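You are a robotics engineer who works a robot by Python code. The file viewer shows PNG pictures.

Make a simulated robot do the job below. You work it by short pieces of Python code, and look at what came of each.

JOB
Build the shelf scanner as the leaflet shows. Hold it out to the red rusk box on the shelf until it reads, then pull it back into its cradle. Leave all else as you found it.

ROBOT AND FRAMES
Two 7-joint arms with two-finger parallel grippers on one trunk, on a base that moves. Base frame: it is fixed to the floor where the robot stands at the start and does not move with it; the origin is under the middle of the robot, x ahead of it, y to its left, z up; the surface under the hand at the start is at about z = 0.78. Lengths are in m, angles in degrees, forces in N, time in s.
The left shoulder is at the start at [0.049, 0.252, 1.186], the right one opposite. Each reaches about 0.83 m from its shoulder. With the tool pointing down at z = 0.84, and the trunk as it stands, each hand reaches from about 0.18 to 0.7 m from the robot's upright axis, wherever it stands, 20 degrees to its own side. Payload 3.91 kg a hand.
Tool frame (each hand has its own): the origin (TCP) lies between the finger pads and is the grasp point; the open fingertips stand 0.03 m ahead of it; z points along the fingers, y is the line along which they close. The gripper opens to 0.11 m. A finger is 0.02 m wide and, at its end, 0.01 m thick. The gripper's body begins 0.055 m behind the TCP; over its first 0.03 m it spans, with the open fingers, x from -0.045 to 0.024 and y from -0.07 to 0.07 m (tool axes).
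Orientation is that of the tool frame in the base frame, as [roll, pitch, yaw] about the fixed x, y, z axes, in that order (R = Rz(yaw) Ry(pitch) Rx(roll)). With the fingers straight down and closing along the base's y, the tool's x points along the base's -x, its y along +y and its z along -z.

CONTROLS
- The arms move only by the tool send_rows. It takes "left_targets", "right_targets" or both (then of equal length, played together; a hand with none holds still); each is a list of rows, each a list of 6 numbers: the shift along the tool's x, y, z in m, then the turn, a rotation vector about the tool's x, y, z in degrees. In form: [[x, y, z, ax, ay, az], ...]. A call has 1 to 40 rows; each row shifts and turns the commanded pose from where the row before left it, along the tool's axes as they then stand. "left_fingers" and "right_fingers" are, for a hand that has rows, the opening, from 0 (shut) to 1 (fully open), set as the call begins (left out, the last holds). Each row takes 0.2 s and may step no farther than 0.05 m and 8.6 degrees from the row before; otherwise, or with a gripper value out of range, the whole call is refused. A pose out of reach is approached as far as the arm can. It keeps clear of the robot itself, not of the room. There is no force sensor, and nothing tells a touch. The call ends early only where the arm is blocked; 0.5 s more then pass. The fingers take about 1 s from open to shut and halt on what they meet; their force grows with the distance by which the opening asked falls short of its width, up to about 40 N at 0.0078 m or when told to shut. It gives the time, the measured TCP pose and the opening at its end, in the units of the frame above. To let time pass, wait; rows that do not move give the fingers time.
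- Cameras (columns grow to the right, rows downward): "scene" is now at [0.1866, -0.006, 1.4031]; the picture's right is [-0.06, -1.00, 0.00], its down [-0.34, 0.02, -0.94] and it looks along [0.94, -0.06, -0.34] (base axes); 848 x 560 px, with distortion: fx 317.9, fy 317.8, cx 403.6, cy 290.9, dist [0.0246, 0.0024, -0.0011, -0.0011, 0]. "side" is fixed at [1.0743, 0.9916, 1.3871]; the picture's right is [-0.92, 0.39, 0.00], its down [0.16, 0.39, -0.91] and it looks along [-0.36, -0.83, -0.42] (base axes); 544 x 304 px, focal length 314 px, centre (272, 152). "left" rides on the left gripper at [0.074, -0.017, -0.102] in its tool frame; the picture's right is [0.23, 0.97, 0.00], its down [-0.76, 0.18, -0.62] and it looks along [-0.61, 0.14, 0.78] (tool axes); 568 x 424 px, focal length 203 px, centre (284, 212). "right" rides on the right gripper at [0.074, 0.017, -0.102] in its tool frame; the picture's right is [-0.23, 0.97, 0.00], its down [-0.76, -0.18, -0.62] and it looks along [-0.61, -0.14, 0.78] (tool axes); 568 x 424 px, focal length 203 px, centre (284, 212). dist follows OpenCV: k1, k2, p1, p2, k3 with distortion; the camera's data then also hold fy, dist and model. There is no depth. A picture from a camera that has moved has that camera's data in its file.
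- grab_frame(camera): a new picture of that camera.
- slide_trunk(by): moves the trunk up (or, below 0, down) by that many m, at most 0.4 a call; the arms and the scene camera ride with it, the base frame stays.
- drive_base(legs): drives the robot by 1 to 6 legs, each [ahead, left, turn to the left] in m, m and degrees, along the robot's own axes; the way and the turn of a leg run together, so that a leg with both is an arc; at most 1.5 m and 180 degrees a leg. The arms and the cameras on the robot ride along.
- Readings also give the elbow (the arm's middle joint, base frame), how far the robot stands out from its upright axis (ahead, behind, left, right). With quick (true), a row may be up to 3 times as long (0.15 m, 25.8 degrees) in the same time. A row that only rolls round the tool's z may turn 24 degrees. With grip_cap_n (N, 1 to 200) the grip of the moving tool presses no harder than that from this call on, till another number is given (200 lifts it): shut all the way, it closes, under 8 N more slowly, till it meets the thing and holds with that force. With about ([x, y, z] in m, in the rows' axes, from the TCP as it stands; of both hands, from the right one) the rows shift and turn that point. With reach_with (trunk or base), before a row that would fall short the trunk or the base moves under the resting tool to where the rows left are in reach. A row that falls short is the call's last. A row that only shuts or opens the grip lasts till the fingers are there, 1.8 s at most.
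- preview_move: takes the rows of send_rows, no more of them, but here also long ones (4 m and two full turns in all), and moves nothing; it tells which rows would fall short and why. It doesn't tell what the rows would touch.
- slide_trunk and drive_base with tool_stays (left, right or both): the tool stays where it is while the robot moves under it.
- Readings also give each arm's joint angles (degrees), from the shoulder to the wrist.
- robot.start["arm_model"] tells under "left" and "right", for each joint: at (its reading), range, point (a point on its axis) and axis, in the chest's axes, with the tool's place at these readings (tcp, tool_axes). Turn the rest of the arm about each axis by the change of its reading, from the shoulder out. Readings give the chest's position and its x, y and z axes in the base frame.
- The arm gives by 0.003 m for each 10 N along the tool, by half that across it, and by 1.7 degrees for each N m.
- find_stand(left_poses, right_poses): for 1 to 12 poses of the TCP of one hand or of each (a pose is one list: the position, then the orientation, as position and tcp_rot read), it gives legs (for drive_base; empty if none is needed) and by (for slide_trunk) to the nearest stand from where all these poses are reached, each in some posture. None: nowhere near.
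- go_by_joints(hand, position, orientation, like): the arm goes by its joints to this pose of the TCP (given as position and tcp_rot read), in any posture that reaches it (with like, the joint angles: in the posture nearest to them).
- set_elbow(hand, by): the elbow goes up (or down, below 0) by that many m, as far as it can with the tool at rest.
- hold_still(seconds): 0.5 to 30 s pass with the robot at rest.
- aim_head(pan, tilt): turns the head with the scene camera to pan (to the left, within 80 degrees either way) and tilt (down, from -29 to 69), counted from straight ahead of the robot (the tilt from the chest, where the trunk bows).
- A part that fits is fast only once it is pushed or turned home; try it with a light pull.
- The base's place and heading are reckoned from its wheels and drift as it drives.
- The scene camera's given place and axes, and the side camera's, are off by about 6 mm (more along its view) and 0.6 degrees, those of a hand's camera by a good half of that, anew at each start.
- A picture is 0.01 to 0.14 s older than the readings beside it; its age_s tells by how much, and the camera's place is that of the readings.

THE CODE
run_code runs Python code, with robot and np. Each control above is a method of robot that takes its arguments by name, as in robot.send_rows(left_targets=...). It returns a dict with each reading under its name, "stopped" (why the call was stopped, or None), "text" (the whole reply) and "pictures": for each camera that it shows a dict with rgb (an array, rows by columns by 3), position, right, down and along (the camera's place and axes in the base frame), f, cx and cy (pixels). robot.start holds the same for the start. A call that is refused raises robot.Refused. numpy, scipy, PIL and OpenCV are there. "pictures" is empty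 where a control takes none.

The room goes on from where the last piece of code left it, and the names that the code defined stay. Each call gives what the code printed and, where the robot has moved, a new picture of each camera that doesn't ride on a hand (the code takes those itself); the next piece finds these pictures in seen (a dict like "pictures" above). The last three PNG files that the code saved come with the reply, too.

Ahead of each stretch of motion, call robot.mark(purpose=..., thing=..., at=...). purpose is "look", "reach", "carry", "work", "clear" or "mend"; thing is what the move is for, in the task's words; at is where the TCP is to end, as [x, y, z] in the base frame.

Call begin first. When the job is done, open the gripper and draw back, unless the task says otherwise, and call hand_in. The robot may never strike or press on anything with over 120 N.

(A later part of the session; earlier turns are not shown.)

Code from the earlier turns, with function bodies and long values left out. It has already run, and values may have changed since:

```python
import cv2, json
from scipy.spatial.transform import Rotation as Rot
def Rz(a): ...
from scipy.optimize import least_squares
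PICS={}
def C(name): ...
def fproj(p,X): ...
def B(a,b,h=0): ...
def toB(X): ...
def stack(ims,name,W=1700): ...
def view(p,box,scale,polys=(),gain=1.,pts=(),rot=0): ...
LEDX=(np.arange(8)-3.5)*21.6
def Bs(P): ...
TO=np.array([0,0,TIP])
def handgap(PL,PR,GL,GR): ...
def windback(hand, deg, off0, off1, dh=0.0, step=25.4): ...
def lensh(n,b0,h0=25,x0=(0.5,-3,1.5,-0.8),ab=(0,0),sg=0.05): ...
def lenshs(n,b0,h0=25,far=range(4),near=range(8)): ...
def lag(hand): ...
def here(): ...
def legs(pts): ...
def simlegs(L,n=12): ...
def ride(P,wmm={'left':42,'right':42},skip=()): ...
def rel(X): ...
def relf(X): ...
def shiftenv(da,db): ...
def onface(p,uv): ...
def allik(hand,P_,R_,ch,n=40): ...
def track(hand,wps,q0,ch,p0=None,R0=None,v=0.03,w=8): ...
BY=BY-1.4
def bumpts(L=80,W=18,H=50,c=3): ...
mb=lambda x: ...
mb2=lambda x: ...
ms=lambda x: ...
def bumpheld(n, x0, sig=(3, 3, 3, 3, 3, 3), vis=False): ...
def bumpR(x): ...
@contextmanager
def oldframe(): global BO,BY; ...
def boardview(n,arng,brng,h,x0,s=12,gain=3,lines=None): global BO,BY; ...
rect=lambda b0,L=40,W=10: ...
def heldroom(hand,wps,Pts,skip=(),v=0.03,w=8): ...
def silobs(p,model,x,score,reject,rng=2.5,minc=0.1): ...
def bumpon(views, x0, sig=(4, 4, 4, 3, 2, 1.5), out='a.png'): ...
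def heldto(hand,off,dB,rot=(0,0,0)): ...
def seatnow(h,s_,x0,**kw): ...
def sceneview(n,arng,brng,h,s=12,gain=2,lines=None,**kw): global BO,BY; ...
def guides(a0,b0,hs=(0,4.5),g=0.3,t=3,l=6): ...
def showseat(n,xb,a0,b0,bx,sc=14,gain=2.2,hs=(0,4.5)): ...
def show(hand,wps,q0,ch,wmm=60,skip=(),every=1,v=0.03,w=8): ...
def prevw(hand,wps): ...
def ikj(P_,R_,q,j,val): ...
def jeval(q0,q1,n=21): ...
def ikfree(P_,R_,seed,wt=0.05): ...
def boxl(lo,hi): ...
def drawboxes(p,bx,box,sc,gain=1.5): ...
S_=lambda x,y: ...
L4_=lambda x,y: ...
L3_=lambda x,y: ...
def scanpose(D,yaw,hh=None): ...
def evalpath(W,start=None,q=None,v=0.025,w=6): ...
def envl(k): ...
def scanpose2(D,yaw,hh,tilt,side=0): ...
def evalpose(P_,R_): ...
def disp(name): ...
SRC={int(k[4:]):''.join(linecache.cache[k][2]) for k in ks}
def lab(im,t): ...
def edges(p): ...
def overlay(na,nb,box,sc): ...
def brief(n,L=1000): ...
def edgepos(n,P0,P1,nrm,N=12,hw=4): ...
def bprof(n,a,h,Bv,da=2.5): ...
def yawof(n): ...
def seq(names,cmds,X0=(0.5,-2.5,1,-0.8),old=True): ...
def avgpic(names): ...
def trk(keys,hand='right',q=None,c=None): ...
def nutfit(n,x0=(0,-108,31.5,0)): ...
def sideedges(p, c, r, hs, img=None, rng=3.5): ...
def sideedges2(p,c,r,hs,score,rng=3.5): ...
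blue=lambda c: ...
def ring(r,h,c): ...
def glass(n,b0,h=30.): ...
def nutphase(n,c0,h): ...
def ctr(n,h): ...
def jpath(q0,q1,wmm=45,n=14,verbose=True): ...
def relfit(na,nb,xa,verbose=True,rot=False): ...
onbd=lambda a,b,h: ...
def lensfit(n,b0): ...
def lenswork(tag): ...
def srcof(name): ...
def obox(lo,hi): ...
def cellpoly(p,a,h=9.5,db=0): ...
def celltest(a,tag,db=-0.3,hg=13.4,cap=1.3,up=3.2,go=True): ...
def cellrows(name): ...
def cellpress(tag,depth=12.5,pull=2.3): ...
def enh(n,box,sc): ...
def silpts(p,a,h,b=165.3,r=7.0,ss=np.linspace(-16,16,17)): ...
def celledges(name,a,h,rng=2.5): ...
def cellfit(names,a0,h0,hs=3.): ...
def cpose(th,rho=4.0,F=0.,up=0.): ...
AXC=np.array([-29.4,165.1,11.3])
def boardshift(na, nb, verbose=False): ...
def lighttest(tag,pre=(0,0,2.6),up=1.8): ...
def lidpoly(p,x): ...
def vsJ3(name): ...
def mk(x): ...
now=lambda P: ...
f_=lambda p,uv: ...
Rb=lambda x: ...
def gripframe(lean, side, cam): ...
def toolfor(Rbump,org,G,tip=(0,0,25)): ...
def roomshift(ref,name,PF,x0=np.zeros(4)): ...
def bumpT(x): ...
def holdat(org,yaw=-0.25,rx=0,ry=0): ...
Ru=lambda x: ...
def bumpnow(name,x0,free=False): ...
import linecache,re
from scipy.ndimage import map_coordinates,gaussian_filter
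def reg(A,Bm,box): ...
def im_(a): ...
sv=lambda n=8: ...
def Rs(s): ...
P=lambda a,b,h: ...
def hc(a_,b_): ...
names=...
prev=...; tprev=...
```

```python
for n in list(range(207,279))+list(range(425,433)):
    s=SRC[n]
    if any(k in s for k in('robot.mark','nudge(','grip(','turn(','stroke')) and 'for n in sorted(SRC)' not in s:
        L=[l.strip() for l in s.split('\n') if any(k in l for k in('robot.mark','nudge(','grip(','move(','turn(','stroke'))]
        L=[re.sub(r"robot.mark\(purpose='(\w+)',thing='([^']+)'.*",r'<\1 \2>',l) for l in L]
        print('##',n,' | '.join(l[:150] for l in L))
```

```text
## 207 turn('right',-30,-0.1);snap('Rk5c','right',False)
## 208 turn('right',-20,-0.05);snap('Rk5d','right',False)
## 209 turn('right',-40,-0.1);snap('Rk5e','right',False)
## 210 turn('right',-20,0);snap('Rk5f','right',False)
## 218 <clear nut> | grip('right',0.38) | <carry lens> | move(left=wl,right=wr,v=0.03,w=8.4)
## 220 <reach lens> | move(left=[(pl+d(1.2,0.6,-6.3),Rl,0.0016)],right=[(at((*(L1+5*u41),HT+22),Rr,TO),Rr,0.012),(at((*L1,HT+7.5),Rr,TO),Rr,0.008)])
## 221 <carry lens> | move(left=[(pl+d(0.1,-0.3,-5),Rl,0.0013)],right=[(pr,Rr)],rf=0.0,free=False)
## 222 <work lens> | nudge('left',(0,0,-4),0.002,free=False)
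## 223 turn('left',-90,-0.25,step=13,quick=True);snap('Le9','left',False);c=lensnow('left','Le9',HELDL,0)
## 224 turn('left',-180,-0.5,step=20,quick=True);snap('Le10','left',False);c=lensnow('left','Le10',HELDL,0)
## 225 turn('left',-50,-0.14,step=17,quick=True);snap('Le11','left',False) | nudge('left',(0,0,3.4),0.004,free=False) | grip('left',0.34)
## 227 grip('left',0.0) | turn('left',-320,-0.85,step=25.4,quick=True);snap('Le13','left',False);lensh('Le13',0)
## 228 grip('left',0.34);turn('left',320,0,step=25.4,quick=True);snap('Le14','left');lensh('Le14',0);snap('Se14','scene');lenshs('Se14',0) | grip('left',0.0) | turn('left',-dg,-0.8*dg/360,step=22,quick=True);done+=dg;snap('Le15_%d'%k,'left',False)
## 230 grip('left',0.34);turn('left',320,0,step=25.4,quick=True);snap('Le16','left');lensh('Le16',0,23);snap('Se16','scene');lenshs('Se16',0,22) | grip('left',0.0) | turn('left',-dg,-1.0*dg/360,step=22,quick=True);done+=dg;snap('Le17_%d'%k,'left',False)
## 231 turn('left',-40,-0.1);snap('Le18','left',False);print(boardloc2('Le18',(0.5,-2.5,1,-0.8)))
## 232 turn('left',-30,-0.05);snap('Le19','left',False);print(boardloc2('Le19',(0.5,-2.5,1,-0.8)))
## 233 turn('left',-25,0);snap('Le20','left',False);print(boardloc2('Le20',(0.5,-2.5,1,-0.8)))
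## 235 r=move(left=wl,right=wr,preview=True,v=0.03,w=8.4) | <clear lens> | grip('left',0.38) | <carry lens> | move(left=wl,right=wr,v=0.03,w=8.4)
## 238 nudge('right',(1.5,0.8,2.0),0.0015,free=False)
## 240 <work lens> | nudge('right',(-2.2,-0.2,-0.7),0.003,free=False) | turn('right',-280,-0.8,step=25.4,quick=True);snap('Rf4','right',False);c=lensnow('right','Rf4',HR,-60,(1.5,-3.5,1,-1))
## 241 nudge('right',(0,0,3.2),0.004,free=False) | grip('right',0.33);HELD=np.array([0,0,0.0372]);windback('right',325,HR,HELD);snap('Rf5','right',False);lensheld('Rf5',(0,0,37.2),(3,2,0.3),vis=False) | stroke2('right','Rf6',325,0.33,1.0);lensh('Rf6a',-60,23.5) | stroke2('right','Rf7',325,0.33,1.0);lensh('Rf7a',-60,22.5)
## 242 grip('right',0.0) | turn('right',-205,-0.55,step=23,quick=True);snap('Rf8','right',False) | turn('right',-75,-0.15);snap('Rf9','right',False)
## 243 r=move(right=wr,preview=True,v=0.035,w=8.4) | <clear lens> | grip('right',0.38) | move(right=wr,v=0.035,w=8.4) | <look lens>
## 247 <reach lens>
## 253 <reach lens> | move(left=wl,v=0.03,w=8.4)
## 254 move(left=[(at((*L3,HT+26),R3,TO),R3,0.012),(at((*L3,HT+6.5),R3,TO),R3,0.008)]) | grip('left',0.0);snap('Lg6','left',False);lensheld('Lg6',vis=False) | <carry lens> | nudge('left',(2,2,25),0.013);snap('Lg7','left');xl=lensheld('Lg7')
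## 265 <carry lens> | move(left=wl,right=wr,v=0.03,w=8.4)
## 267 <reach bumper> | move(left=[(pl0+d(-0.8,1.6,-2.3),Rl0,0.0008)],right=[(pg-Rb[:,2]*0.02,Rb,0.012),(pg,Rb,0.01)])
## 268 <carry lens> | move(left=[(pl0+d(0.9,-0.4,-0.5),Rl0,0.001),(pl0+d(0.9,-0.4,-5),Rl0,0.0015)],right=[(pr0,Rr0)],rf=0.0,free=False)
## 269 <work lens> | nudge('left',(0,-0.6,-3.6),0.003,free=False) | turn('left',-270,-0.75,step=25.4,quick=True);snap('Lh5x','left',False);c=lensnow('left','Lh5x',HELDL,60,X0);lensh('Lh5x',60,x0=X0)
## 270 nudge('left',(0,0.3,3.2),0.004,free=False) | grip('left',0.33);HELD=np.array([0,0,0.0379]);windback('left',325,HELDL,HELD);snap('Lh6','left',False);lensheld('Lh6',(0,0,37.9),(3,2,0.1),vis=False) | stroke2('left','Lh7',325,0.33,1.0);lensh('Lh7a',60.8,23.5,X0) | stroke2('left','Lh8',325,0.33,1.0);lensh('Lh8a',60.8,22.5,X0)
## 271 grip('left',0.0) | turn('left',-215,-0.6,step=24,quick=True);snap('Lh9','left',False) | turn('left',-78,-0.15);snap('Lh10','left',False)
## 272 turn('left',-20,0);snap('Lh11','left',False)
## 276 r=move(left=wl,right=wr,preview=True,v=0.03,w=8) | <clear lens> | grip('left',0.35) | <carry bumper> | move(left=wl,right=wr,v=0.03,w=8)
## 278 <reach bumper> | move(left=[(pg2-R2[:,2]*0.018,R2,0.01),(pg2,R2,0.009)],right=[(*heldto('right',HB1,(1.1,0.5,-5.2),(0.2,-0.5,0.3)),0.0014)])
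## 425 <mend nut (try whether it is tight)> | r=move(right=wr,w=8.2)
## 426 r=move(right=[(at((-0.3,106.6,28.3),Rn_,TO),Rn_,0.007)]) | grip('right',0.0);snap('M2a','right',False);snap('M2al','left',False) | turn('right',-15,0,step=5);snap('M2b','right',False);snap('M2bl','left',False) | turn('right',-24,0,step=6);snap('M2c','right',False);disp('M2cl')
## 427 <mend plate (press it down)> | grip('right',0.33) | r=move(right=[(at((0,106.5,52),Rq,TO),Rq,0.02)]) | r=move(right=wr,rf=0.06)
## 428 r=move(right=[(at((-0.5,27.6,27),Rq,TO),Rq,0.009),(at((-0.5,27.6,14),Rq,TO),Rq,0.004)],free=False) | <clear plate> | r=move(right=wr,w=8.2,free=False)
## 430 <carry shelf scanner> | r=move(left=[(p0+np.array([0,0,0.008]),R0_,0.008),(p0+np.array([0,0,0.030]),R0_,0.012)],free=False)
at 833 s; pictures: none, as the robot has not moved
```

```python
print([k for k in PICS if PICS[k].get('cam') in('left','right')][:120])
stack([lab(view(C(n),(0,0,568,424),1.0,gain=1.2),n) for n in ['L1','L2','L3','L4','L5','L6','L7','L8','L9','L10','L11','Lh1']],'a.png',1720)
stack([view(C('K12'),(230,100,350,220),7,gain=2.0),view(C('J6r'),(230,130,350,250),7,gain=2.0),view(C('K11d'),(225,110,345,230),7,gain=2.0),view(C('K2a'),(225,100,345,220),7,gain=2.0)],'b.png',1720)
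```

```text
['L0', 'L1', 'L2', 'R2', 'L3', 'L4', 'L5', 'L6', 'L7', 'L8', 'L9', 'L10', 'L11', 'L12', 'Lc1', 'Lh1', 'Lp1', 'Lq1', 'L13', 'Lc2', 'Lh2', 'Lp2', 'Lq2', 'L14', 'Lc3', 'Lh3', 'Lf1', 'Lf2', 'Lf3', 'Lf4', 'Lh3b', 'Lh3old', 'Lp3', 'Lq3', 'Lr3', 'Lp3b', 'Lq3b', 'Ls0', 'Ls1', 'Ls2', 'Ls3', 'Ls4', 'Ls5', 'Ls6', 'Ls7', 'Ls8', 'Lt0', 'Lt1', 'Lt2', 'Lt3', 'Lt4', 'Lt5', 'Lt6', 'Lt7', 'Lup', 'Luq', 'Lv0', 'Lv1', 'Lw0', 'Lw1', 'Lw2', 'Ld0', 'Ld1', 'Ld2', 'Ld3', 'Ld4', 'Ld5', 'Ld6', 'Lm0', 'Lm1', 'Lm2', 'Lm3', 'Lm4', 'Lm5p', 'Lm5q', 'Lm6', 'Lm7', 'Ln0', 'Ln1', 'Ln2', 'Ln3p', 'Lb0', 'Rm0', 'Rm1', 'Rm2', 'Rm3', 'Rm4', 'Rm5p', 'Rp0', 'Lb1', 'Lb2', 'Lb3', 'Lb4', 'Lb5', 'Lc0', 'Lc4', 'Lu0', 'Lu1', 'Lu2', 'Lu3', 'Rp1', 'Rp2', 'Rp3', 'Rp4', 'Rp5', 'Rp6', 'Rp7', 'Rp8', 'Rp9', 'Rn0', 'Lu4', 'Lu5', 'Lu6', 'Lu7', 'Lu8', 'Lu9', 'Lu10', 'Lu11', 'Lu12', 'Lu13']
at 833 s; pictures: a.png, b.png
```

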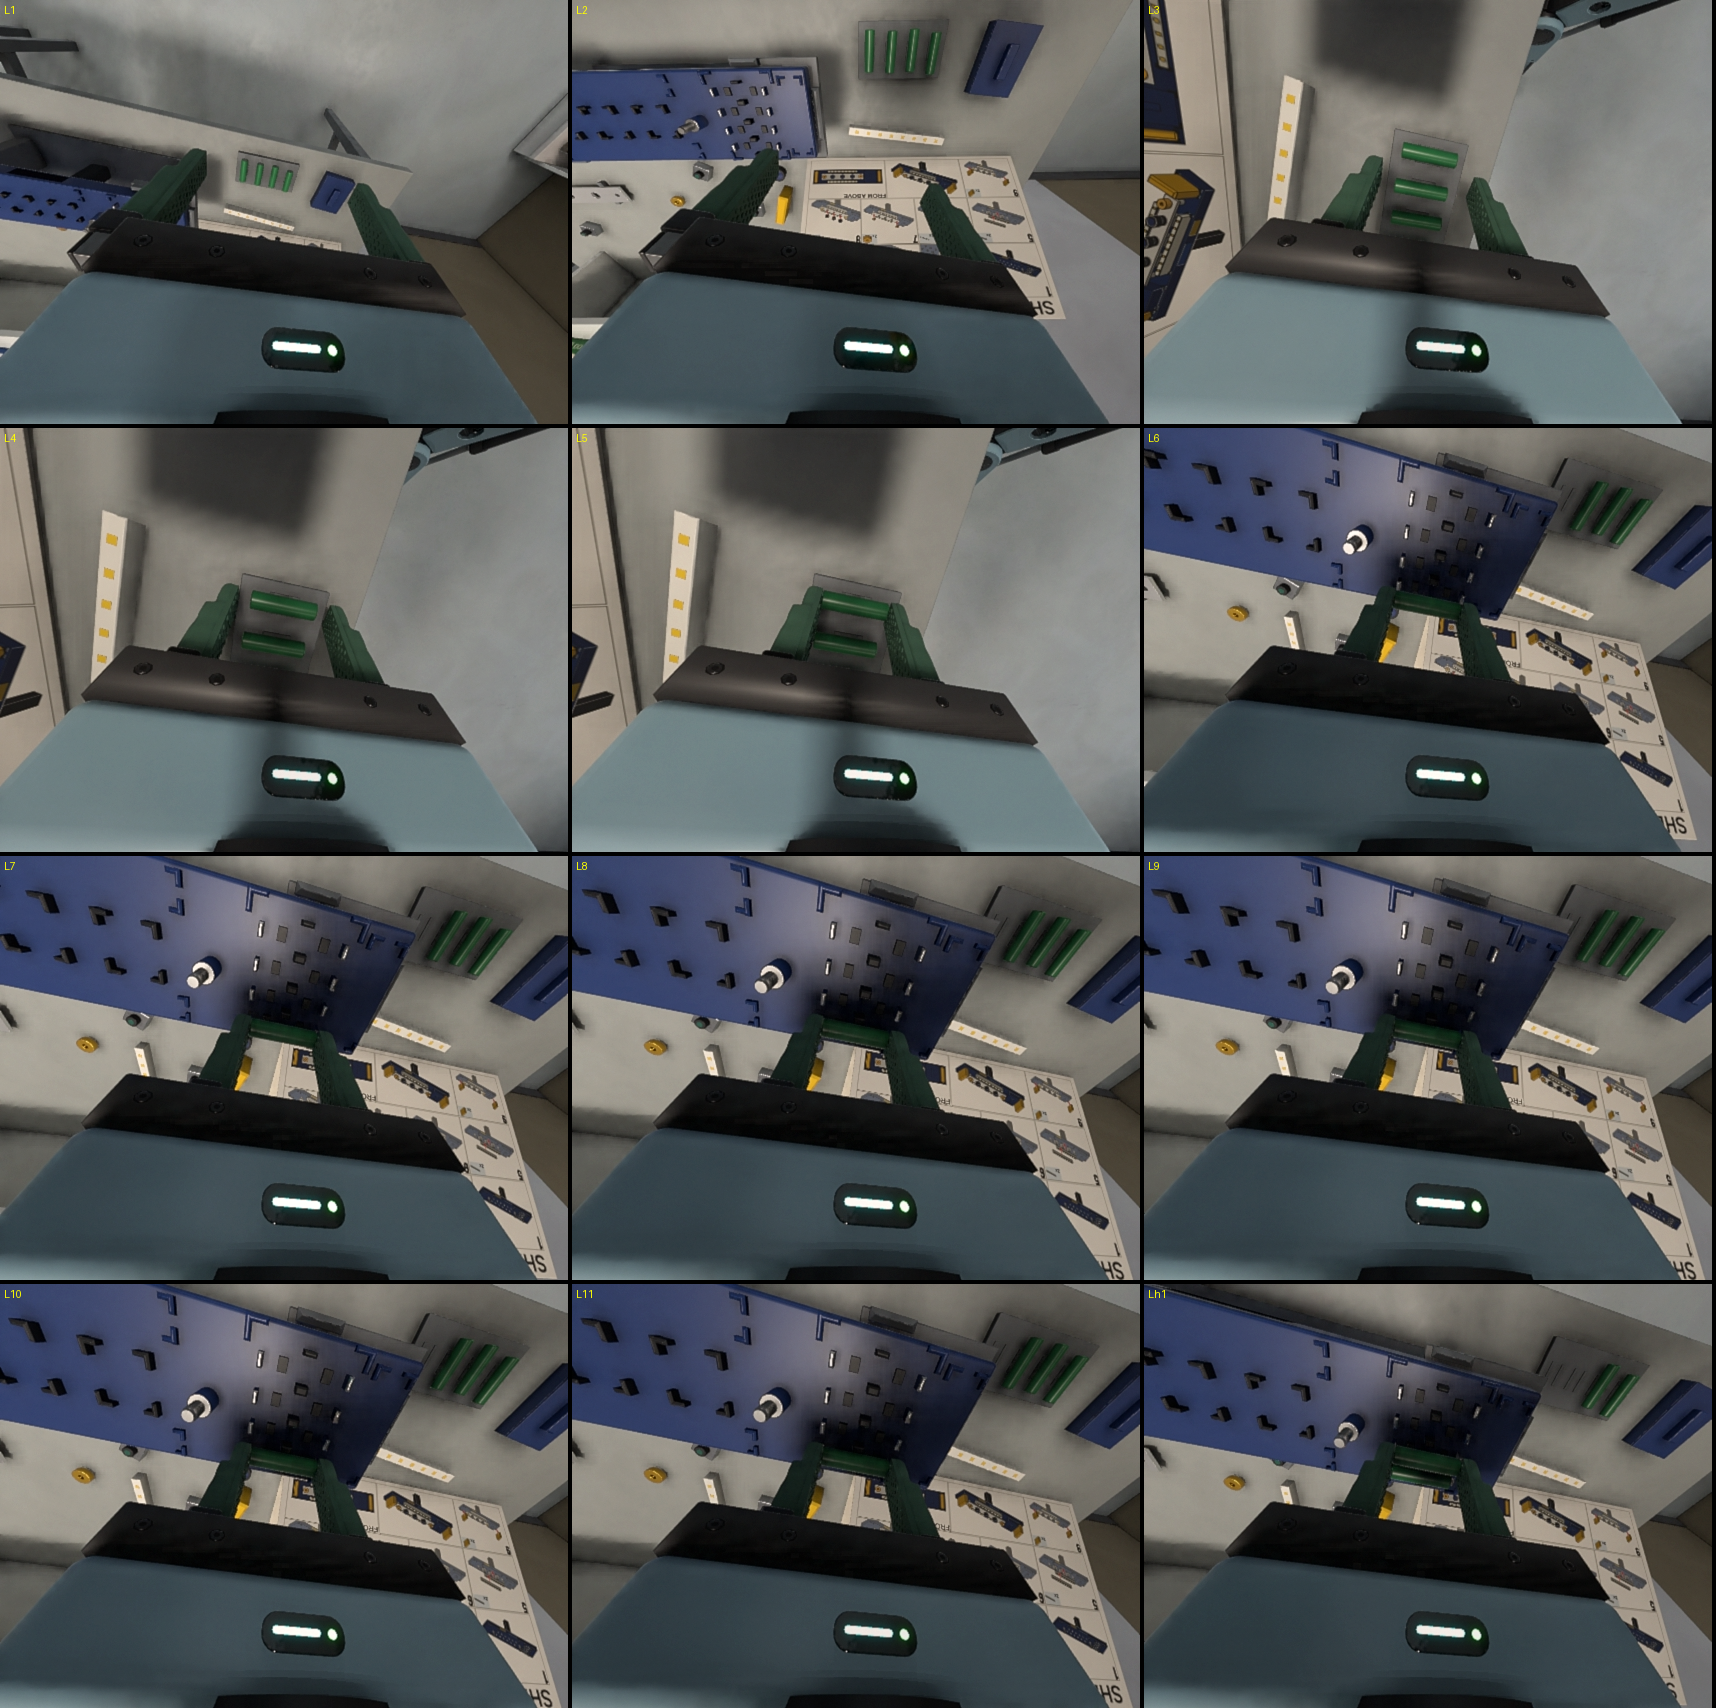

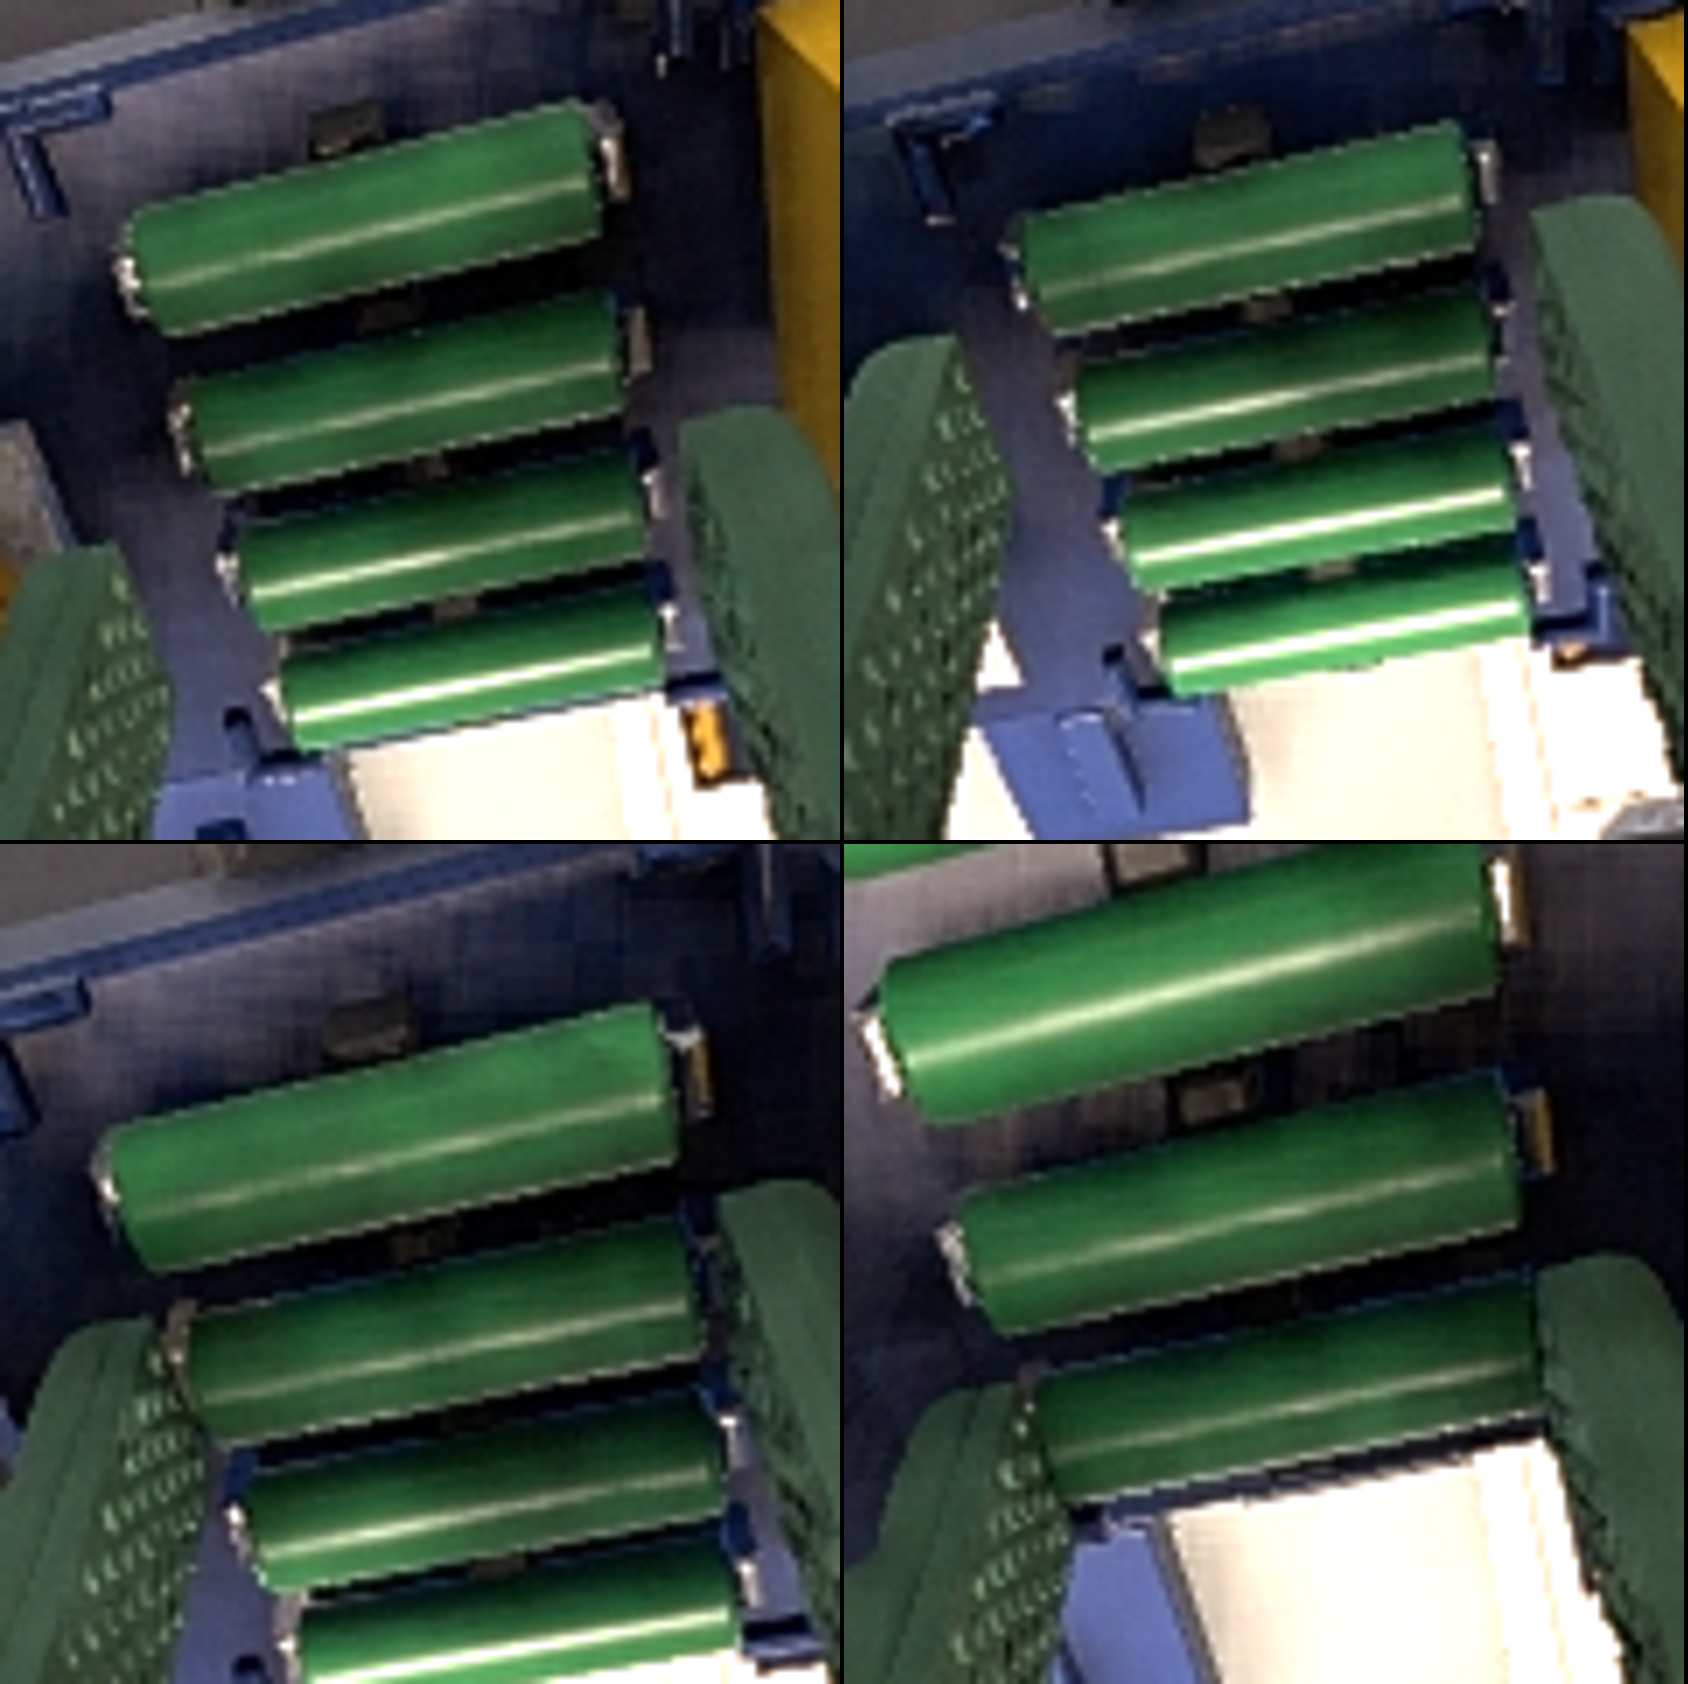

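```python
print(srcof('onbd')); print(SRC[386][:1500] if 'onbd' in SRC[386] else [n for n in SRC if 'onbd=' in SRC[n] or 'def onbd' in SRC[n]])
def cellfit(name,cells=(-30,-10,10,30),r0=7.2,h0=11.0,L=25.0,vis=False,span=(-19,19)):
    p=C(name);im=gaussian_filter(p['rgb'].astype(float),(0.5,0.5,0));G=np.clip(im[...,1]-0.5*(im[...,0]+im[...,2]),-5,None)
    Gn=G/(im.mean(2)+25)
    cam=toB(p['position']);out=[];PT=[]
    for a in cells:
        x=np.array([0.,0.,0.,r0]) # da, yaw, db, r
        def sil(x,s,side):
            c=np.array(onbd(a+x[0]-np.radians(x[1])*s,167.7+s,h0));v=cam-c;v[1]=0;D=np.linalg.norm(v);v/=D;n=np.array([v[2],0,-v[0]])
            ca=x[3]/D;return c+x[3]*(ca*v+side*np.sqrt(1-ca*ca)*n)
        for it in range(3):
            obs=[]
            for side in(-1,1):
                for s in np.linspace(*span,25):
                    u=np.array(fproj(p,Bs(np.array([sil(x,s,side),sil(x,s+1,side),sil(x,s,-side)]))))
                    t=u[1]-u[0];t/=np.linalg.norm(t);n=np.array([t[1],-t[0]]);n*=np.sign(n@(u[0]-u[2]))
                    w=np.arange(-3.5,3.51,0.1);P=u[0]+w[:,None]*n;v=map_coordinates(Gn,[P[:,1]-.5,P[:,0]-.5],order=3)
                    dv=-np.gradient(v);i=np.argmax(dv[8:-8])+8;k=slice(max(i-9,0),i+10);ww=np.clip(dv[k],0,None)**2
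                    obs.append((s,side,u[0]+n*(w[k]@ww/ww.sum()),n))
            def res(y):
                xx=np.array([y[0],y[1],0,y[2]]);U=np.array(fproj(p,Bs(np.array([sil(xx,s,sd) for s,sd,_,_ in obs]))))
                return np.array([(U[i]-o[2])@o[3] for i,o in enumerate(obs)])
            s_=least_squares(res,[x[0],x[1],x[3]],loss='soft_l1',f_scale=0.2);x=np.array([s_.x[0],s_.x[1],0,s_.x[2]])
        PT+=[o[2] for o in obs];out.append((x[0],x[1],x[3],np.sqrt(np.mean(s_.fun**2))))
    o=np.array(out);print(name,'da',np.round(o[:,0],2),'yaw',np.round(o[:,1],2),'r',np.round(o[:,2],2),'rms',np.round(o[:,3],2))
    return view(p,(230,100,350,235),6,gain=2.0,pts=np.array(PT))
ims=[cellfit(n) for n in('J6r','K12','K11d','K7b')]
stack(ims,'a.png',1720)
```

```text
None
[367]
J6r da [-1.78 -1.53 -1.7  -1.78] yaw [0.03 0.39 1.01 0.13] r [6.18 6.16 6.18 5.85] rms [0.78 0.88 0.86 0.21]
K12 da [-0.95 -0.63 -0.45 -0.47] yaw [-0.11  0.13 -0.04  0.37] r [6.18 6.21 6.27 6.18] rms [0.79 0.69 0.94 0.28]
K11d da [-2.18 -1.14 -0.72 -0.57] yaw [0.37 0.23 0.58 0.61] r [6.8  6.17 6.22 5.98] rms [0.74 0.26 0.93 0.26]
K7b da [-1.9  -1.41 -1.16 -1.13] yaw [0.31 0.08 1.27 0.93] r [6.76 6.12 6.11 6.  ] rms [0.83 0.6  0.87 0.31]
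at 833 s; pictures: a.png
```

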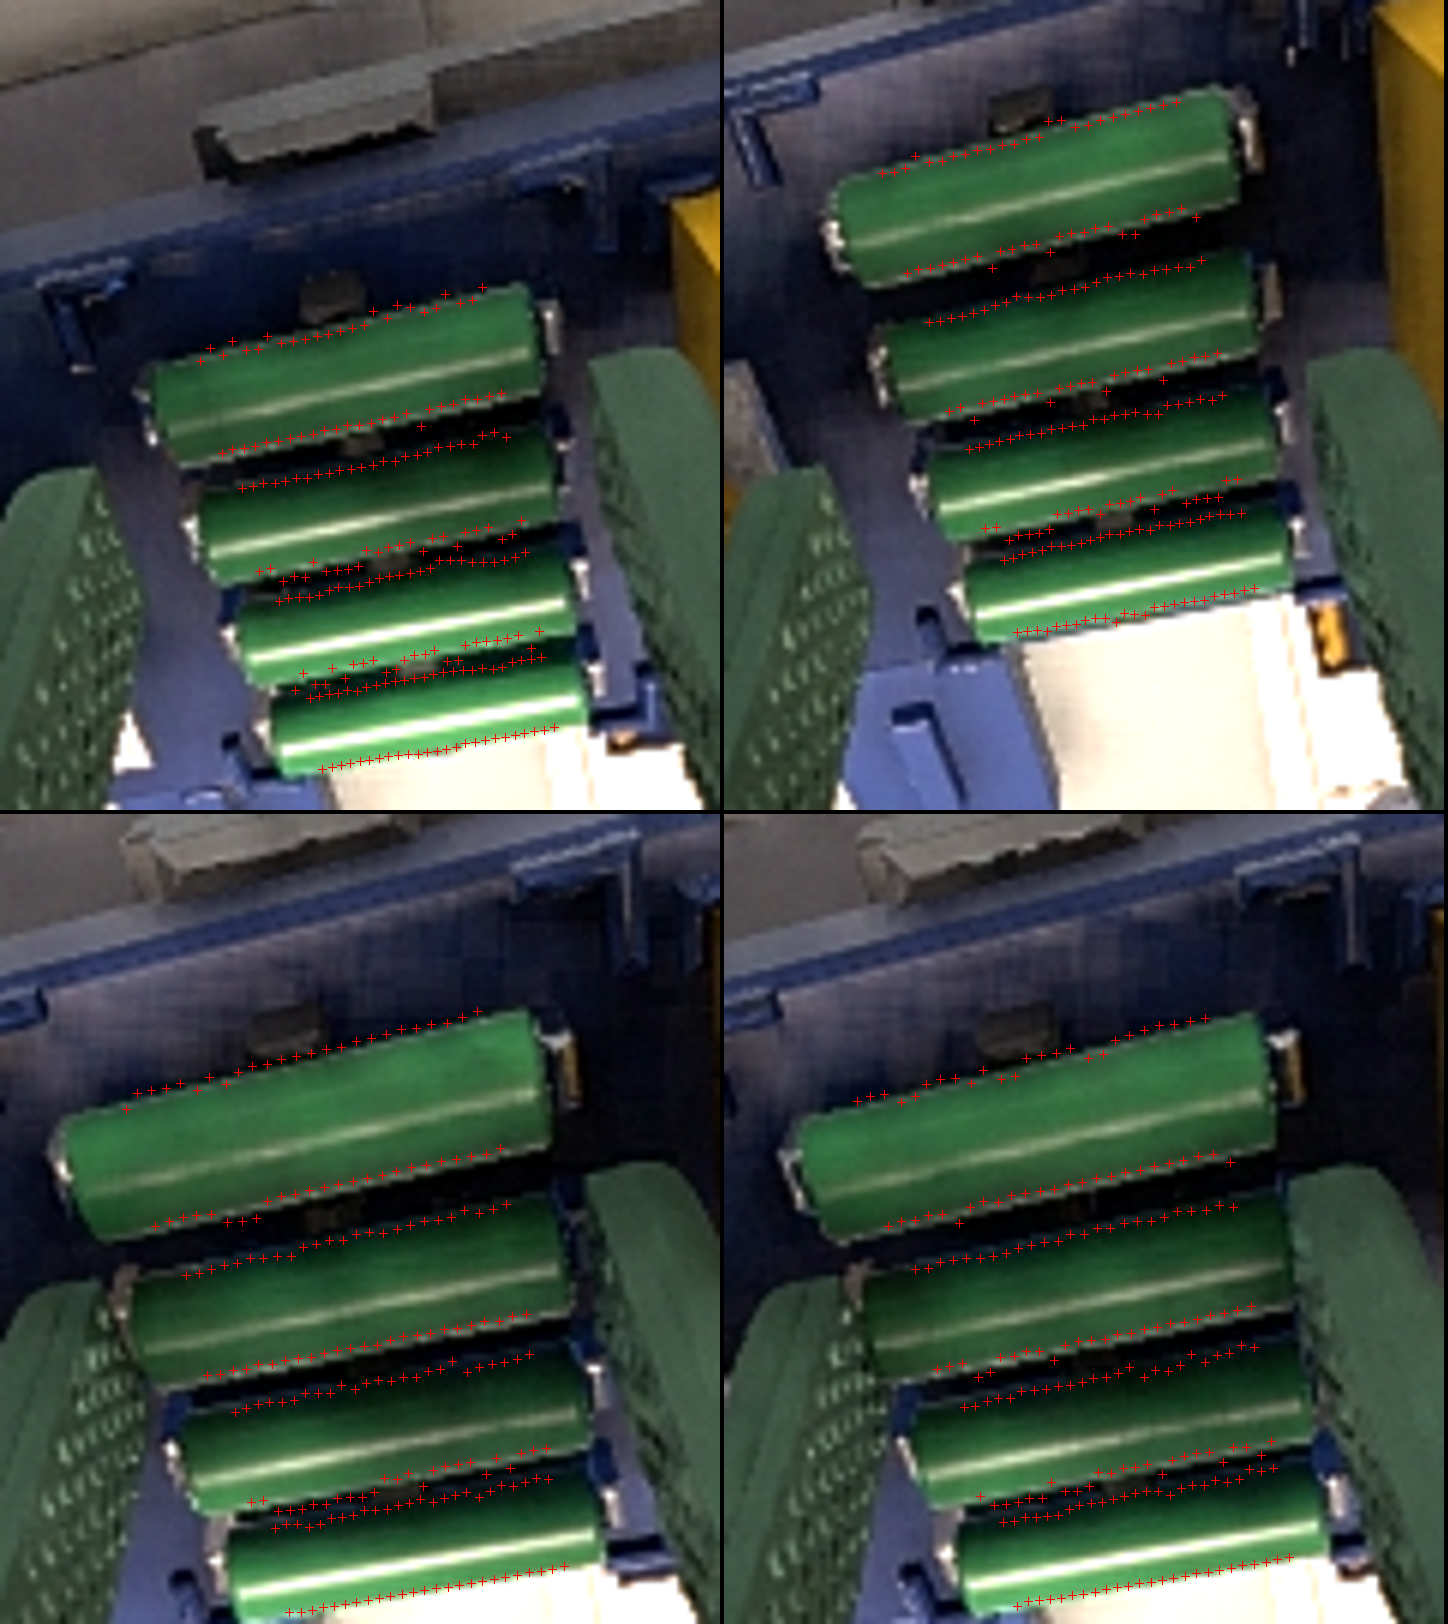

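```python
def lum(n): return gaussian_filter(np.sqrt(C(n)['rgb'].astype(float).mean(2)),0.7)
def polymask(uv):
    m=np.zeros((424,568),np.uint8);cv2.fillConvexPoly(m,cv2.convexHull(np.round((np.array(uv)-.5)*16).astype(np.int32)),1,shift=4);return m>0
def regm(A,Bm,m,x0=(0,0),rot=False):
    ys,xs=np.nonzero(m);c=np.array([xs.mean(),ys.mean()]);a=A[ys,xs];Bs_=Bm
    def f(x):
        th=np.radians(x[4]) if rot else 0
        b=map_coordinates(Bm,[ys+x[1]+th*(xs-c[0]),xs+x[0]-th*(ys-c[1])],order=3,prefilter=False)
        return np.r_[b*x[2]+x[3]-a,x[4]*1e-3]
    s=least_squares(f,[*x0,1,0,0],loss='soft_l1',f_scale=0.15);return s.x,c+.5
def cellsdiff(na,nb,da0=-1.3):
    pa=C(na);A_,B_=lum(na),lum(nb);th=np.linspace(0,2*np.pi,17)
    # the scanner's own motion in the picture, from its fixed features
    P=[(a,b,9) for a in(-30,-10,10,30) for b in(140.8,194.6)]+[(-40,167.7,5),(-46,132,4),(-46,143,4),(-46,203,4),(-46,192,4),(-36,132,4),(-36,203,4),(-43,90,19),(-20.5,126,21),(-36.15,LEDX[-1],20),(-36.15,LEDX[-2],20),(-14,110,34),(-40,212,2),(-40,232,47)]
    X=Bs(np.array([onbd(*x) for x in P]));ua=np.array(fproj(pa,X));rgb=pa['rgb'].astype(float);G=gaussian_filter(rgb[...,1]-0.5*(rgb[...,0]+rgb[...,2]),0.7)>3
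    rgbb=C(nb)['rgb'].astype(float);G|=gaussian_filter(rgbb[...,1]-0.5*(rgbb[...,0]+rgbb[...,2]),0.7)>3
    G=cv2.dilate(G.astype(np.uint8),np.ones((3,3)))>0
    yy,xx=np.mgrid[:424,:568];O=[];K=[]
    for i,(u,v) in enumerate(ua):
        if i<8 or not(10<u<558 and 10<v<232-0.14*(u-284)): continue
        m=((xx-u)**2+(yy-v)**2<64)&~G
        if m.sum()<90: continue
        x,c=regm(A_,B_,m)
        if np.abs(x[:2]).max()<4: O.append(x[:2]);K.append(i)
    c0=B(*AXC);mk=lambda Y,x:(Y-c0)@Rot.from_rotvec(x[3:],degrees=True).as_matrix().T+c0+Rz(BY)@x[:3]/1000
    s=least_squares(lambda x:np.r_[((np.array(fproj(pa,mk(X[K],x)))-ua[K]-O)/0.1).ravel(),x[:3]/2,x[3:]/0.3],np.zeros(6),loss='soft_l1')
    out=[]
    for a in(-30,-10,10,30):
        row=[]
        for s0,s1 in((-26,-16),(16,26)):
            Y=np.array([onbd(a+da0+8.2*np.cos(t),167.7+q,11+8.2*np.sin(t)) for t in th for q in(s0,s1)]);uv=np.array(fproj(pa,Bs(Y)))
            if uv[:,1].max()>236: row+=[np.nan]*2;continue
            cen=Bs(np.array([onbd(a+da0,167.7+(s0+s1)/2,12)]));pr=(np.array(fproj(pa,mk(cen,s.x)))-np.array(fproj(pa,cen)))[0]
            x,c=regm(A_,B_,polymask(uv),pr);row+=list(x[:2]-pr)
        out.append(row)
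    print(na,nb,'scanner',np.round(s.x[:3],2),len(K),' cells 4,3,2,1 (px):',' | '.join(' '.join('%+.2f'%v for v in r) for r in out))
for a_,b_ in(('K7a','K7b'),('K7b','K11o'),('K7b','K11a'),('K7b','K11b'),('K7b','K11d'),('K7b','J8a'),('K7b','K3a'),('K7b','K3b'),('K9c','K9f0'),('K9c','K10b'),('K9c','K10d'),('K9c','K9d'),('K9c','K5c'),('K9c','K8a'),('K9c','J7a'),('K9c','K4c'),('K1b','J9a')): cellsdiff(a_,b_)
```

```text
K7a K7b scanner [-0.07  0.18 -0.04] 11  cells 4,3,2,1 (px): +0.12 -0.07 -0.13 -0.02 | -0.25 +0.05 -0.14 +0.12 | -0.02 -0.16 -0.28 -0.04 | +0.15 -0.25 +0.11 -0.19
K7b K11o scanner [-0.62  0.01  0.52] 10  cells 4,3,2,1 (px): -0.15 -0.70 -0.18 -0.19 | +1.03 -0.15 -0.09 +0.48 | -0.21 +0.22 -1.36 +0.61 | -0.54 +0.38 -0.31 +0.60
K7b K11a scanner [-0.42 -0.04  0.59] 11  cells 4,3,2,1 (px): +0.00 -0.79 -0.25 -0.65 | +0.81 +0.05 -0.05 +0.22 | +0.14 +0.28 -0.19 +0.40 | -0.04 +0.53 +0.15 +0.40
K7b K11b scanner [-0.5   0.03  1.  ] 11  cells 4,3,2,1 (px): +0.07 -0.90 -0.40 -0.80 | +0.76 -0.07 -0.31 +0.07 | +0.04 +0.18 -0.31 +0.23 | -0.26 +0.42 -0.05 +0.23
K7b K11d scanner [-1.   -0.23  2.68] 10  cells 4,3,2,1 (px): +1.17 -1.01 -0.26 -0.48 | -0.19 -0.02 +5.12 -0.88 | +0.15 -0.02 -0.73 +0.27 | -0.02 -0.04 +0.21 +0.02
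K7b J8a scanner [-1.14 -0.03  2.25] 10  cells 4,3,2,1 (px): +1.09 -1.12 +0.60 -0.81 | -0.19 -0.10 +0.49 +0.13 | +0.36 -0.03 +0.18 +0.39 | -0.19 -0.36 +0.03 -0.36
K7b K3a scanner [-0.33 -0.5   1.1 ] 11  cells 4,3,2,1 (px): +1.36 -1.22 +0.37 -0.54 | +0.74 -0.64 +0.16 -0.54 | +0.14 -0.41 -0.76 -0.00 | -0.22 -0.60 -0.20 -0.42
K7b K3b scanner [ 0.05 -0.47  1.37] 11  cells 4,3,2,1 (px): +1.11 -0.96 +0.57 -0.09 | +0.58 -0.62 +1.00 -0.06 | -0.02 -0.30 -0.90 +0.44 | -0.40 -0.82 -0.04 -0.24
K9c K9f0 scanner [ 0.38  0.65 -0.31] 9  cells 4,3,2,1 (px): -0.94 +0.51 -0.69 +0.44 | +0.44 -0.16 +0.32 +0.07 | +0.63 -0.30 +0.44 -0.07 | +nan +nan +nan +nan
K9c K10b scanner [ 0.36  0.69 -0.1 ] 10  cells 4,3,2,1 (px): -0.99 -0.24 -1.13 -0.42 | +0.50 -0.25 +0.24 -0.14 | +0.52 -0.32 +0.33 -0.33 | +nan +nan +nan +nan
K9c K10d scanner [0.71 0.34 1.63] 8  cells 4,3,2,1 (px): -0.85 -0.31 +2.67 -1.12 | +0.40 -0.26 +0.30 -0.25 | +0.13 -0.21 +0.16 -0.42 | +nan +nan +nan +nan
K9c K9d scanner [-0.15 -0.33  2.42] 9  cells 4,3,2,1 (px): -0.84 -0.24 +2.68 -0.61 | +0.41 -0.65 -0.01 -0.34 | -0.18 -0.52 -0.07 -0.43 | +nan +nan +nan +nan
K9c K5c scanner [ 0.09  0.74 -0.06] 10  cells 4,3,2,1 (px): -0.59 +0.28 -1.02 +0.23 | +0.13 -1.03 -0.57 -1.11 | +0.33 -0.68 -0.35 -0.75 | +nan +nan +nan +nan
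K9c K8a scanner [ 0.13 -0.18 -0.03] 10  cells 4,3,2,1 (px): +0.06 -0.07 +0.58 -0.31 | +0.41 -0.08 +0.19 +0.02 | +0.19 -0.10 +0.18 -0.09 | +nan +nan +nan +nan
K9c J7a scanner [-1.3   0.43  1.71] 10  cells 4,3,2,1 (px): -0.48 +0.06 -0.37 +0.25 | +0.23 -0.41 -0.11 -0.37 | -0.07 -0.33 -0.17 -0.35 | +nan +nan +nan +nan
K9c K4c scanner [-1.25 -0.77  5.3 ] 11  cells 4,3,2,1 (px): +2.93 +0.33 +0.83 -0.52 | +1.98 -0.04 +1.51 -1.72 | +1.07 +0.96 +0.84 -0.80 | +nan +nan +nan +nan
K1b J9a scanner [ 0.54 -0.69  0.55] 11  cells 4,3,2,1 (px): +0.04 +0.01 +0.34 +0.04 | -0.26 -0.07 -0.17 +0.04 | -0.05 -0.55 +1.84 -0.54 | -0.04 -0.30 -0.64 -0.19
at 833 s; pictures: none, as the robot has not moved
```

```python
def cellfit2(name,cells=(-30,-10,10,30),r0=6.4,h0=11.0,da0=-1.3,show=False):
    p=C(name);G=gaussian_filter(p['rgb'].astype(float)[...,1],0.4)
    cam=toB(p['position']);out=[];PT=[]
    SS=np.r_[np.linspace(-20,-7,14),np.linspace(7,20,14)]
    for a in cells:
        x=np.array([da0,0.,r0])
        def sil(x,s,side):
            c=np.array(onbd(a+x[0]-np.radians(x[1])*s,167.7+s,h0));v=cam-c;v[1]=0;D=np.linalg.norm(v);v/=D;n=np.array([v[2],0,-v[0]])
            ca=x[2]/D;return c+x[2]*(ca*v+side*np.sqrt(1-ca*ca)*n)
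        if np.array(fproj(p,Bs(np.array([sil(x,0,1)]))))[0,1]>236: out.append([np.nan]*4);continue
        for it in range(3):
            obs=[]
            for side in(-1,1):
                for grp in(SS[:14],SS[14:]):
                    w=np.arange(-3.5,3.51,0.05);V=0
                    for s in grp:
                        u=np.array(fproj(p,Bs(np.array([sil(x,s,side),sil(x,s+1,side),sil(x,s,-side)]))))
                        t=u[1]-u[0];t/=np.linalg.norm(t);n=np.array([t[1],-t[0]]);n*=np.sign(n@(u[0]-u[2]))
                        P=u[0]+w[:,None]*n;V=V+map_coordinates(G,[P[:,1]-.5,P[:,0]-.5],order=3)
                    dv=-np.gradient(V)
                    if a==30 and side==1 and -dv.min()>dv.max(): dv=-dv
                    i=np.argmax(dv[25:-25])+25;k=slice(i-14,i+15);ww=np.clip(dv[k],0,None)**2;off=w[k]@ww/ww.sum()
                    s=grp.mean();u0=np.array(fproj(p,Bs(np.array([sil(x,s,side)]))))[0];obs.append((s,side,u0+n*off,n))
            def res(y):
                U=np.array(fproj(p,Bs(np.array([sil(y,s,sd) for s,sd,_,_ in obs]))))
                return np.array([(U[i]-o[2])@o[3] for i,o in enumerate(obs)])
            s_=least_squares(res,x);x=s_.x
        PT+=[o[2] for o in obs];out.append((x[0],x[1],x[2],x[0]-x[2]))
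    o=np.array(out);print('%-5s'%name,'da',np.round(o[:,0],2),'rel',np.round(o[:,0]-o[1:3,0].mean(),2),'yaw',np.round(o[:,1],2),'r',np.round(o[:,2],2))
    if show: return view(p,(230,100,350,235),6,gain=2.0,pts=np.array(PT))
for n in ['J6r','J7a','J8a','J9a','K0a','K0c','K1b','K2b','K3a','K3c','K4o','K4c','K5c','K5d','K6a','K6b','K6c','K7a','K7b','K7c0','K8a','K9c','K9d','K9f0','K10b','K10d','K11o','K11a','K11b','K11d','K12']: cellfit2(n)
stack([cellfit2(n,show=True) for n in('J6r','K12','K11d','K7b')],'a.png',1720)
```

```text
J6r   da [-1.58 -1.81 -1.89  0.17] rel [ 0.27  0.04 -0.04  2.02] yaw [-0.02 -0.38 -0.3   2.14] r [7.16 7.18 7.11 5.27]
J7a   da [-1.02 -1.21 -1.35   nan] rel [ 0.26  0.07 -0.07   nan] yaw [-0.05 -0.26 -0.28   nan] r [7.13 7.08 7.16  nan]
J8a   da [-1.02 -0.6  -0.59 -2.72] rel [-0.42 -0.01  0.01 -2.13] yaw [ 0.04 -0.16 -0.26  0.84] r [7.05 7.17 7.1  8.12]
J9a   da [-1.02 -1.02 -0.51 -0.61] rel [-0.25 -0.25  0.25  0.16] yaw [ 0.21  0.25 -0.08  0.44] r [7.06 7.11 7.18 7.56]
K0a   da [-1.77 -1.94 -1.05 -1.75] rel [-0.28 -0.45  0.45 -0.25] yaw [0.11 0.17 0.63 0.28] r [7.02 7.03 7.12 7.6 ]
K0c   da [-1.26 -1.38 -0.57 -1.23] rel [-0.28 -0.41  0.41 -0.26] yaw [0.1  0.18 0.29 0.56] r [7.01 7.07 7.14 7.47]
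K1b   da [-0.25 -0.43 -0.15 -0.37] rel [ 0.04 -0.14  0.14 -0.08] yaw [0.05 0.08 0.   0.32] r [6.99 7.02 7.13 7.47]
K2b   da [-1.2  -0.94 -1.   -1.18] rel [-0.23  0.03 -0.03 -0.21] yaw [0.12 0.27 0.18 0.39] r [6.05 6.52 7.03 7.21]
K3a   da [-0.63 -0.54 -0.37 -0.39] rel [-0.18 -0.09  0.09  0.07] yaw [0.23 0.58 0.25 1.63] r [7.04 7.12 7.13 7.14]
K3c   da [-1.09 -0.82 -0.96 -1.05] rel [-0.2   0.07 -0.07 -0.16] yaw [0.11 0.38 0.08 1.61] r [7.03 7.12 7.09 7.13]
K4o   da [-3.04 -0.92 -2.82   nan] rel [-1.17  0.95 -0.95   nan] yaw [0.09 0.73 0.23  nan] r [7.1  5.25 7.15  nan]
K4c   da [-0.6  -1.23 -0.57   nan] rel [ 0.31 -0.33  0.33   nan] yaw [0.15 0.24 0.1   nan] r [7.15 7.12 7.26  nan]
K5c   da [-0.76 -1.61 -1.04   nan] rel [ 0.57 -0.29  0.29   nan] yaw [ 0.33  0.11 -0.13   nan] r [7.11 7.07 7.12  nan]
K5d   da [-0.26 -0.87 -0.14   nan] rel [ 0.25 -0.37  0.37   nan] yaw [0.25 0.23 0.13  nan] r [7.2  7.15 7.25  nan]
K6a   da [-1.35 -2.03 -1.4    nan] rel [ 0.37 -0.31  0.31   nan] yaw [0.26 0.26 0.02  nan] r [7.15 7.08 7.16  nan]
K6b   da [-1.14 -1.86 -1.28   nan] rel [ 0.43 -0.29  0.29   nan] yaw [0.23 0.15 0.08  nan] r [7.18 7.09 7.21  nan]
K6c   da [-0.92 -1.7  -1.02   nan] rel [ 0.44 -0.34  0.34   nan] yaw [0.28 0.34 0.09  nan] r [7.16 7.13 7.15  nan]
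K7a   da [-1.24 -1.53 -1.6  -1.69] rel [ 0.32  0.03 -0.03 -0.13] yaw [0.28 0.02 0.18 1.24] r [7.03 7.14 7.12 7.08]
K7b   da [-1.18 -1.41 -1.56 -1.65] rel [ 0.3   0.08 -0.08 -0.17] yaw [ 0.34 -0.12  0.02  1.27] r [7.04 7.14 7.12 7.1 ]
K7c0  da [-2.13 -2.49 -2.76 -3.37] rel [ 0.5   0.14 -0.14 -0.74] yaw [ 0.3  -0.15  0.06 -0.28] r [7.   7.1  7.07 6.76]
K8a   da [-1.24 -0.97 -1.06   nan] rel [-0.22  0.04 -0.04   nan] yaw [ 0.2  -0.16  0.03   nan] r [7.16 7.08 7.14  nan]
K9c   da [-1.11 -0.94 -0.94   nan] rel [-0.17  0.   -0.     nan] yaw [ 0.29 -0.01  0.14   nan] r [7.19 7.13 7.16  nan]
K9d   da [-1.79 -1.79 -1.87   nan] rel [ 0.04  0.04 -0.04   nan] yaw [ 0.15 -0.03  0.07   nan] r [7.1  7.09 7.09  nan]
K9f0  da [-0.47 -0.54 -0.56   nan] rel [ 0.08  0.01 -0.01   nan] yaw [ 0.18 -0.16  0.11   nan] r [7.19 7.12 7.13  nan]
K10b  da [-1.49 -0.97 -0.96   nan] rel [-0.53 -0.01  0.01   nan] yaw [ 0.32 -0.    0.     nan] r [7.15 7.14 7.16  nan]
K10d  da [-0.69 -0.34 -0.47   nan] rel [-0.28  0.06 -0.06   nan] yaw [ 0.21 -0.12  0.15   nan] r [7.08 7.07 7.1   nan]
K11o  da [-2.21 -1.97 -2.16 -2.68] rel [-0.14  0.09 -0.09 -0.61] yaw [ 0.18 -0.08  0.01 -0.22] r [7.01 7.12 7.11 6.8 ]
K11a  da [-2.4  -2.15 -2.37 -2.88] rel [-0.14  0.11 -0.11 -0.63] yaw [ 0.13 -0.12  0.1  -0.48] r [7.01 7.12 7.11 6.78]
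K11b  da [-2.22 -1.98 -2.2  -2.73] rel [-0.13  0.11 -0.11 -0.64] yaw [ 0.14 -0.15  0.08 -0.47] r [7.01 7.12 7.11 6.78]
K11d  da [-1.45 -1.09 -1.14 -1.13] rel [-0.34  0.03 -0.03 -0.02] yaw [ 0.15 -0.17  0.05  1.29] r [7.04 7.16 7.15 7.12]
K12   da [-0.84 -0.41 -0.53 -0.06] rel [-0.37  0.06 -0.06  0.41] yaw [ 0.13 -0.07  0.06 -0.07] r [7.08 7.17 7.21 7.69]
J6r   da [-1.58 -1.81 -1.89  0.17] rel [ 0.27  0.04 -0.04  2.02] yaw [-0.02 -0.38 -0.3   2.14] r [7.16 7.18 7.11 5.27]
K12   da [-0.84 -0.41 -0.53 -0.06] rel [-0.37  0.06 -0.06  0.41] yaw [ 0.13 -0.07  0.06 -0.07] r [7.08 7.17 7.21 7.69]
K11d  da [-1.45 -1.09 -1.14 -1.13] rel [-0.34  0.03 -0.03 -0.02] yaw [ 0.15 -0.17  0.05  1.29] r [7.04 7.16 7.15 7.12]
K7b   da [-1.18 -1.41 -1.56 -1.65] rel [ 0.3   0.08 -0.08 -0.17] yaw [ 0.34 -0.12  0.02  1.27] r [7.04 7.14 7.12 7.1 ]
at 833 s; pictures: a.png
```

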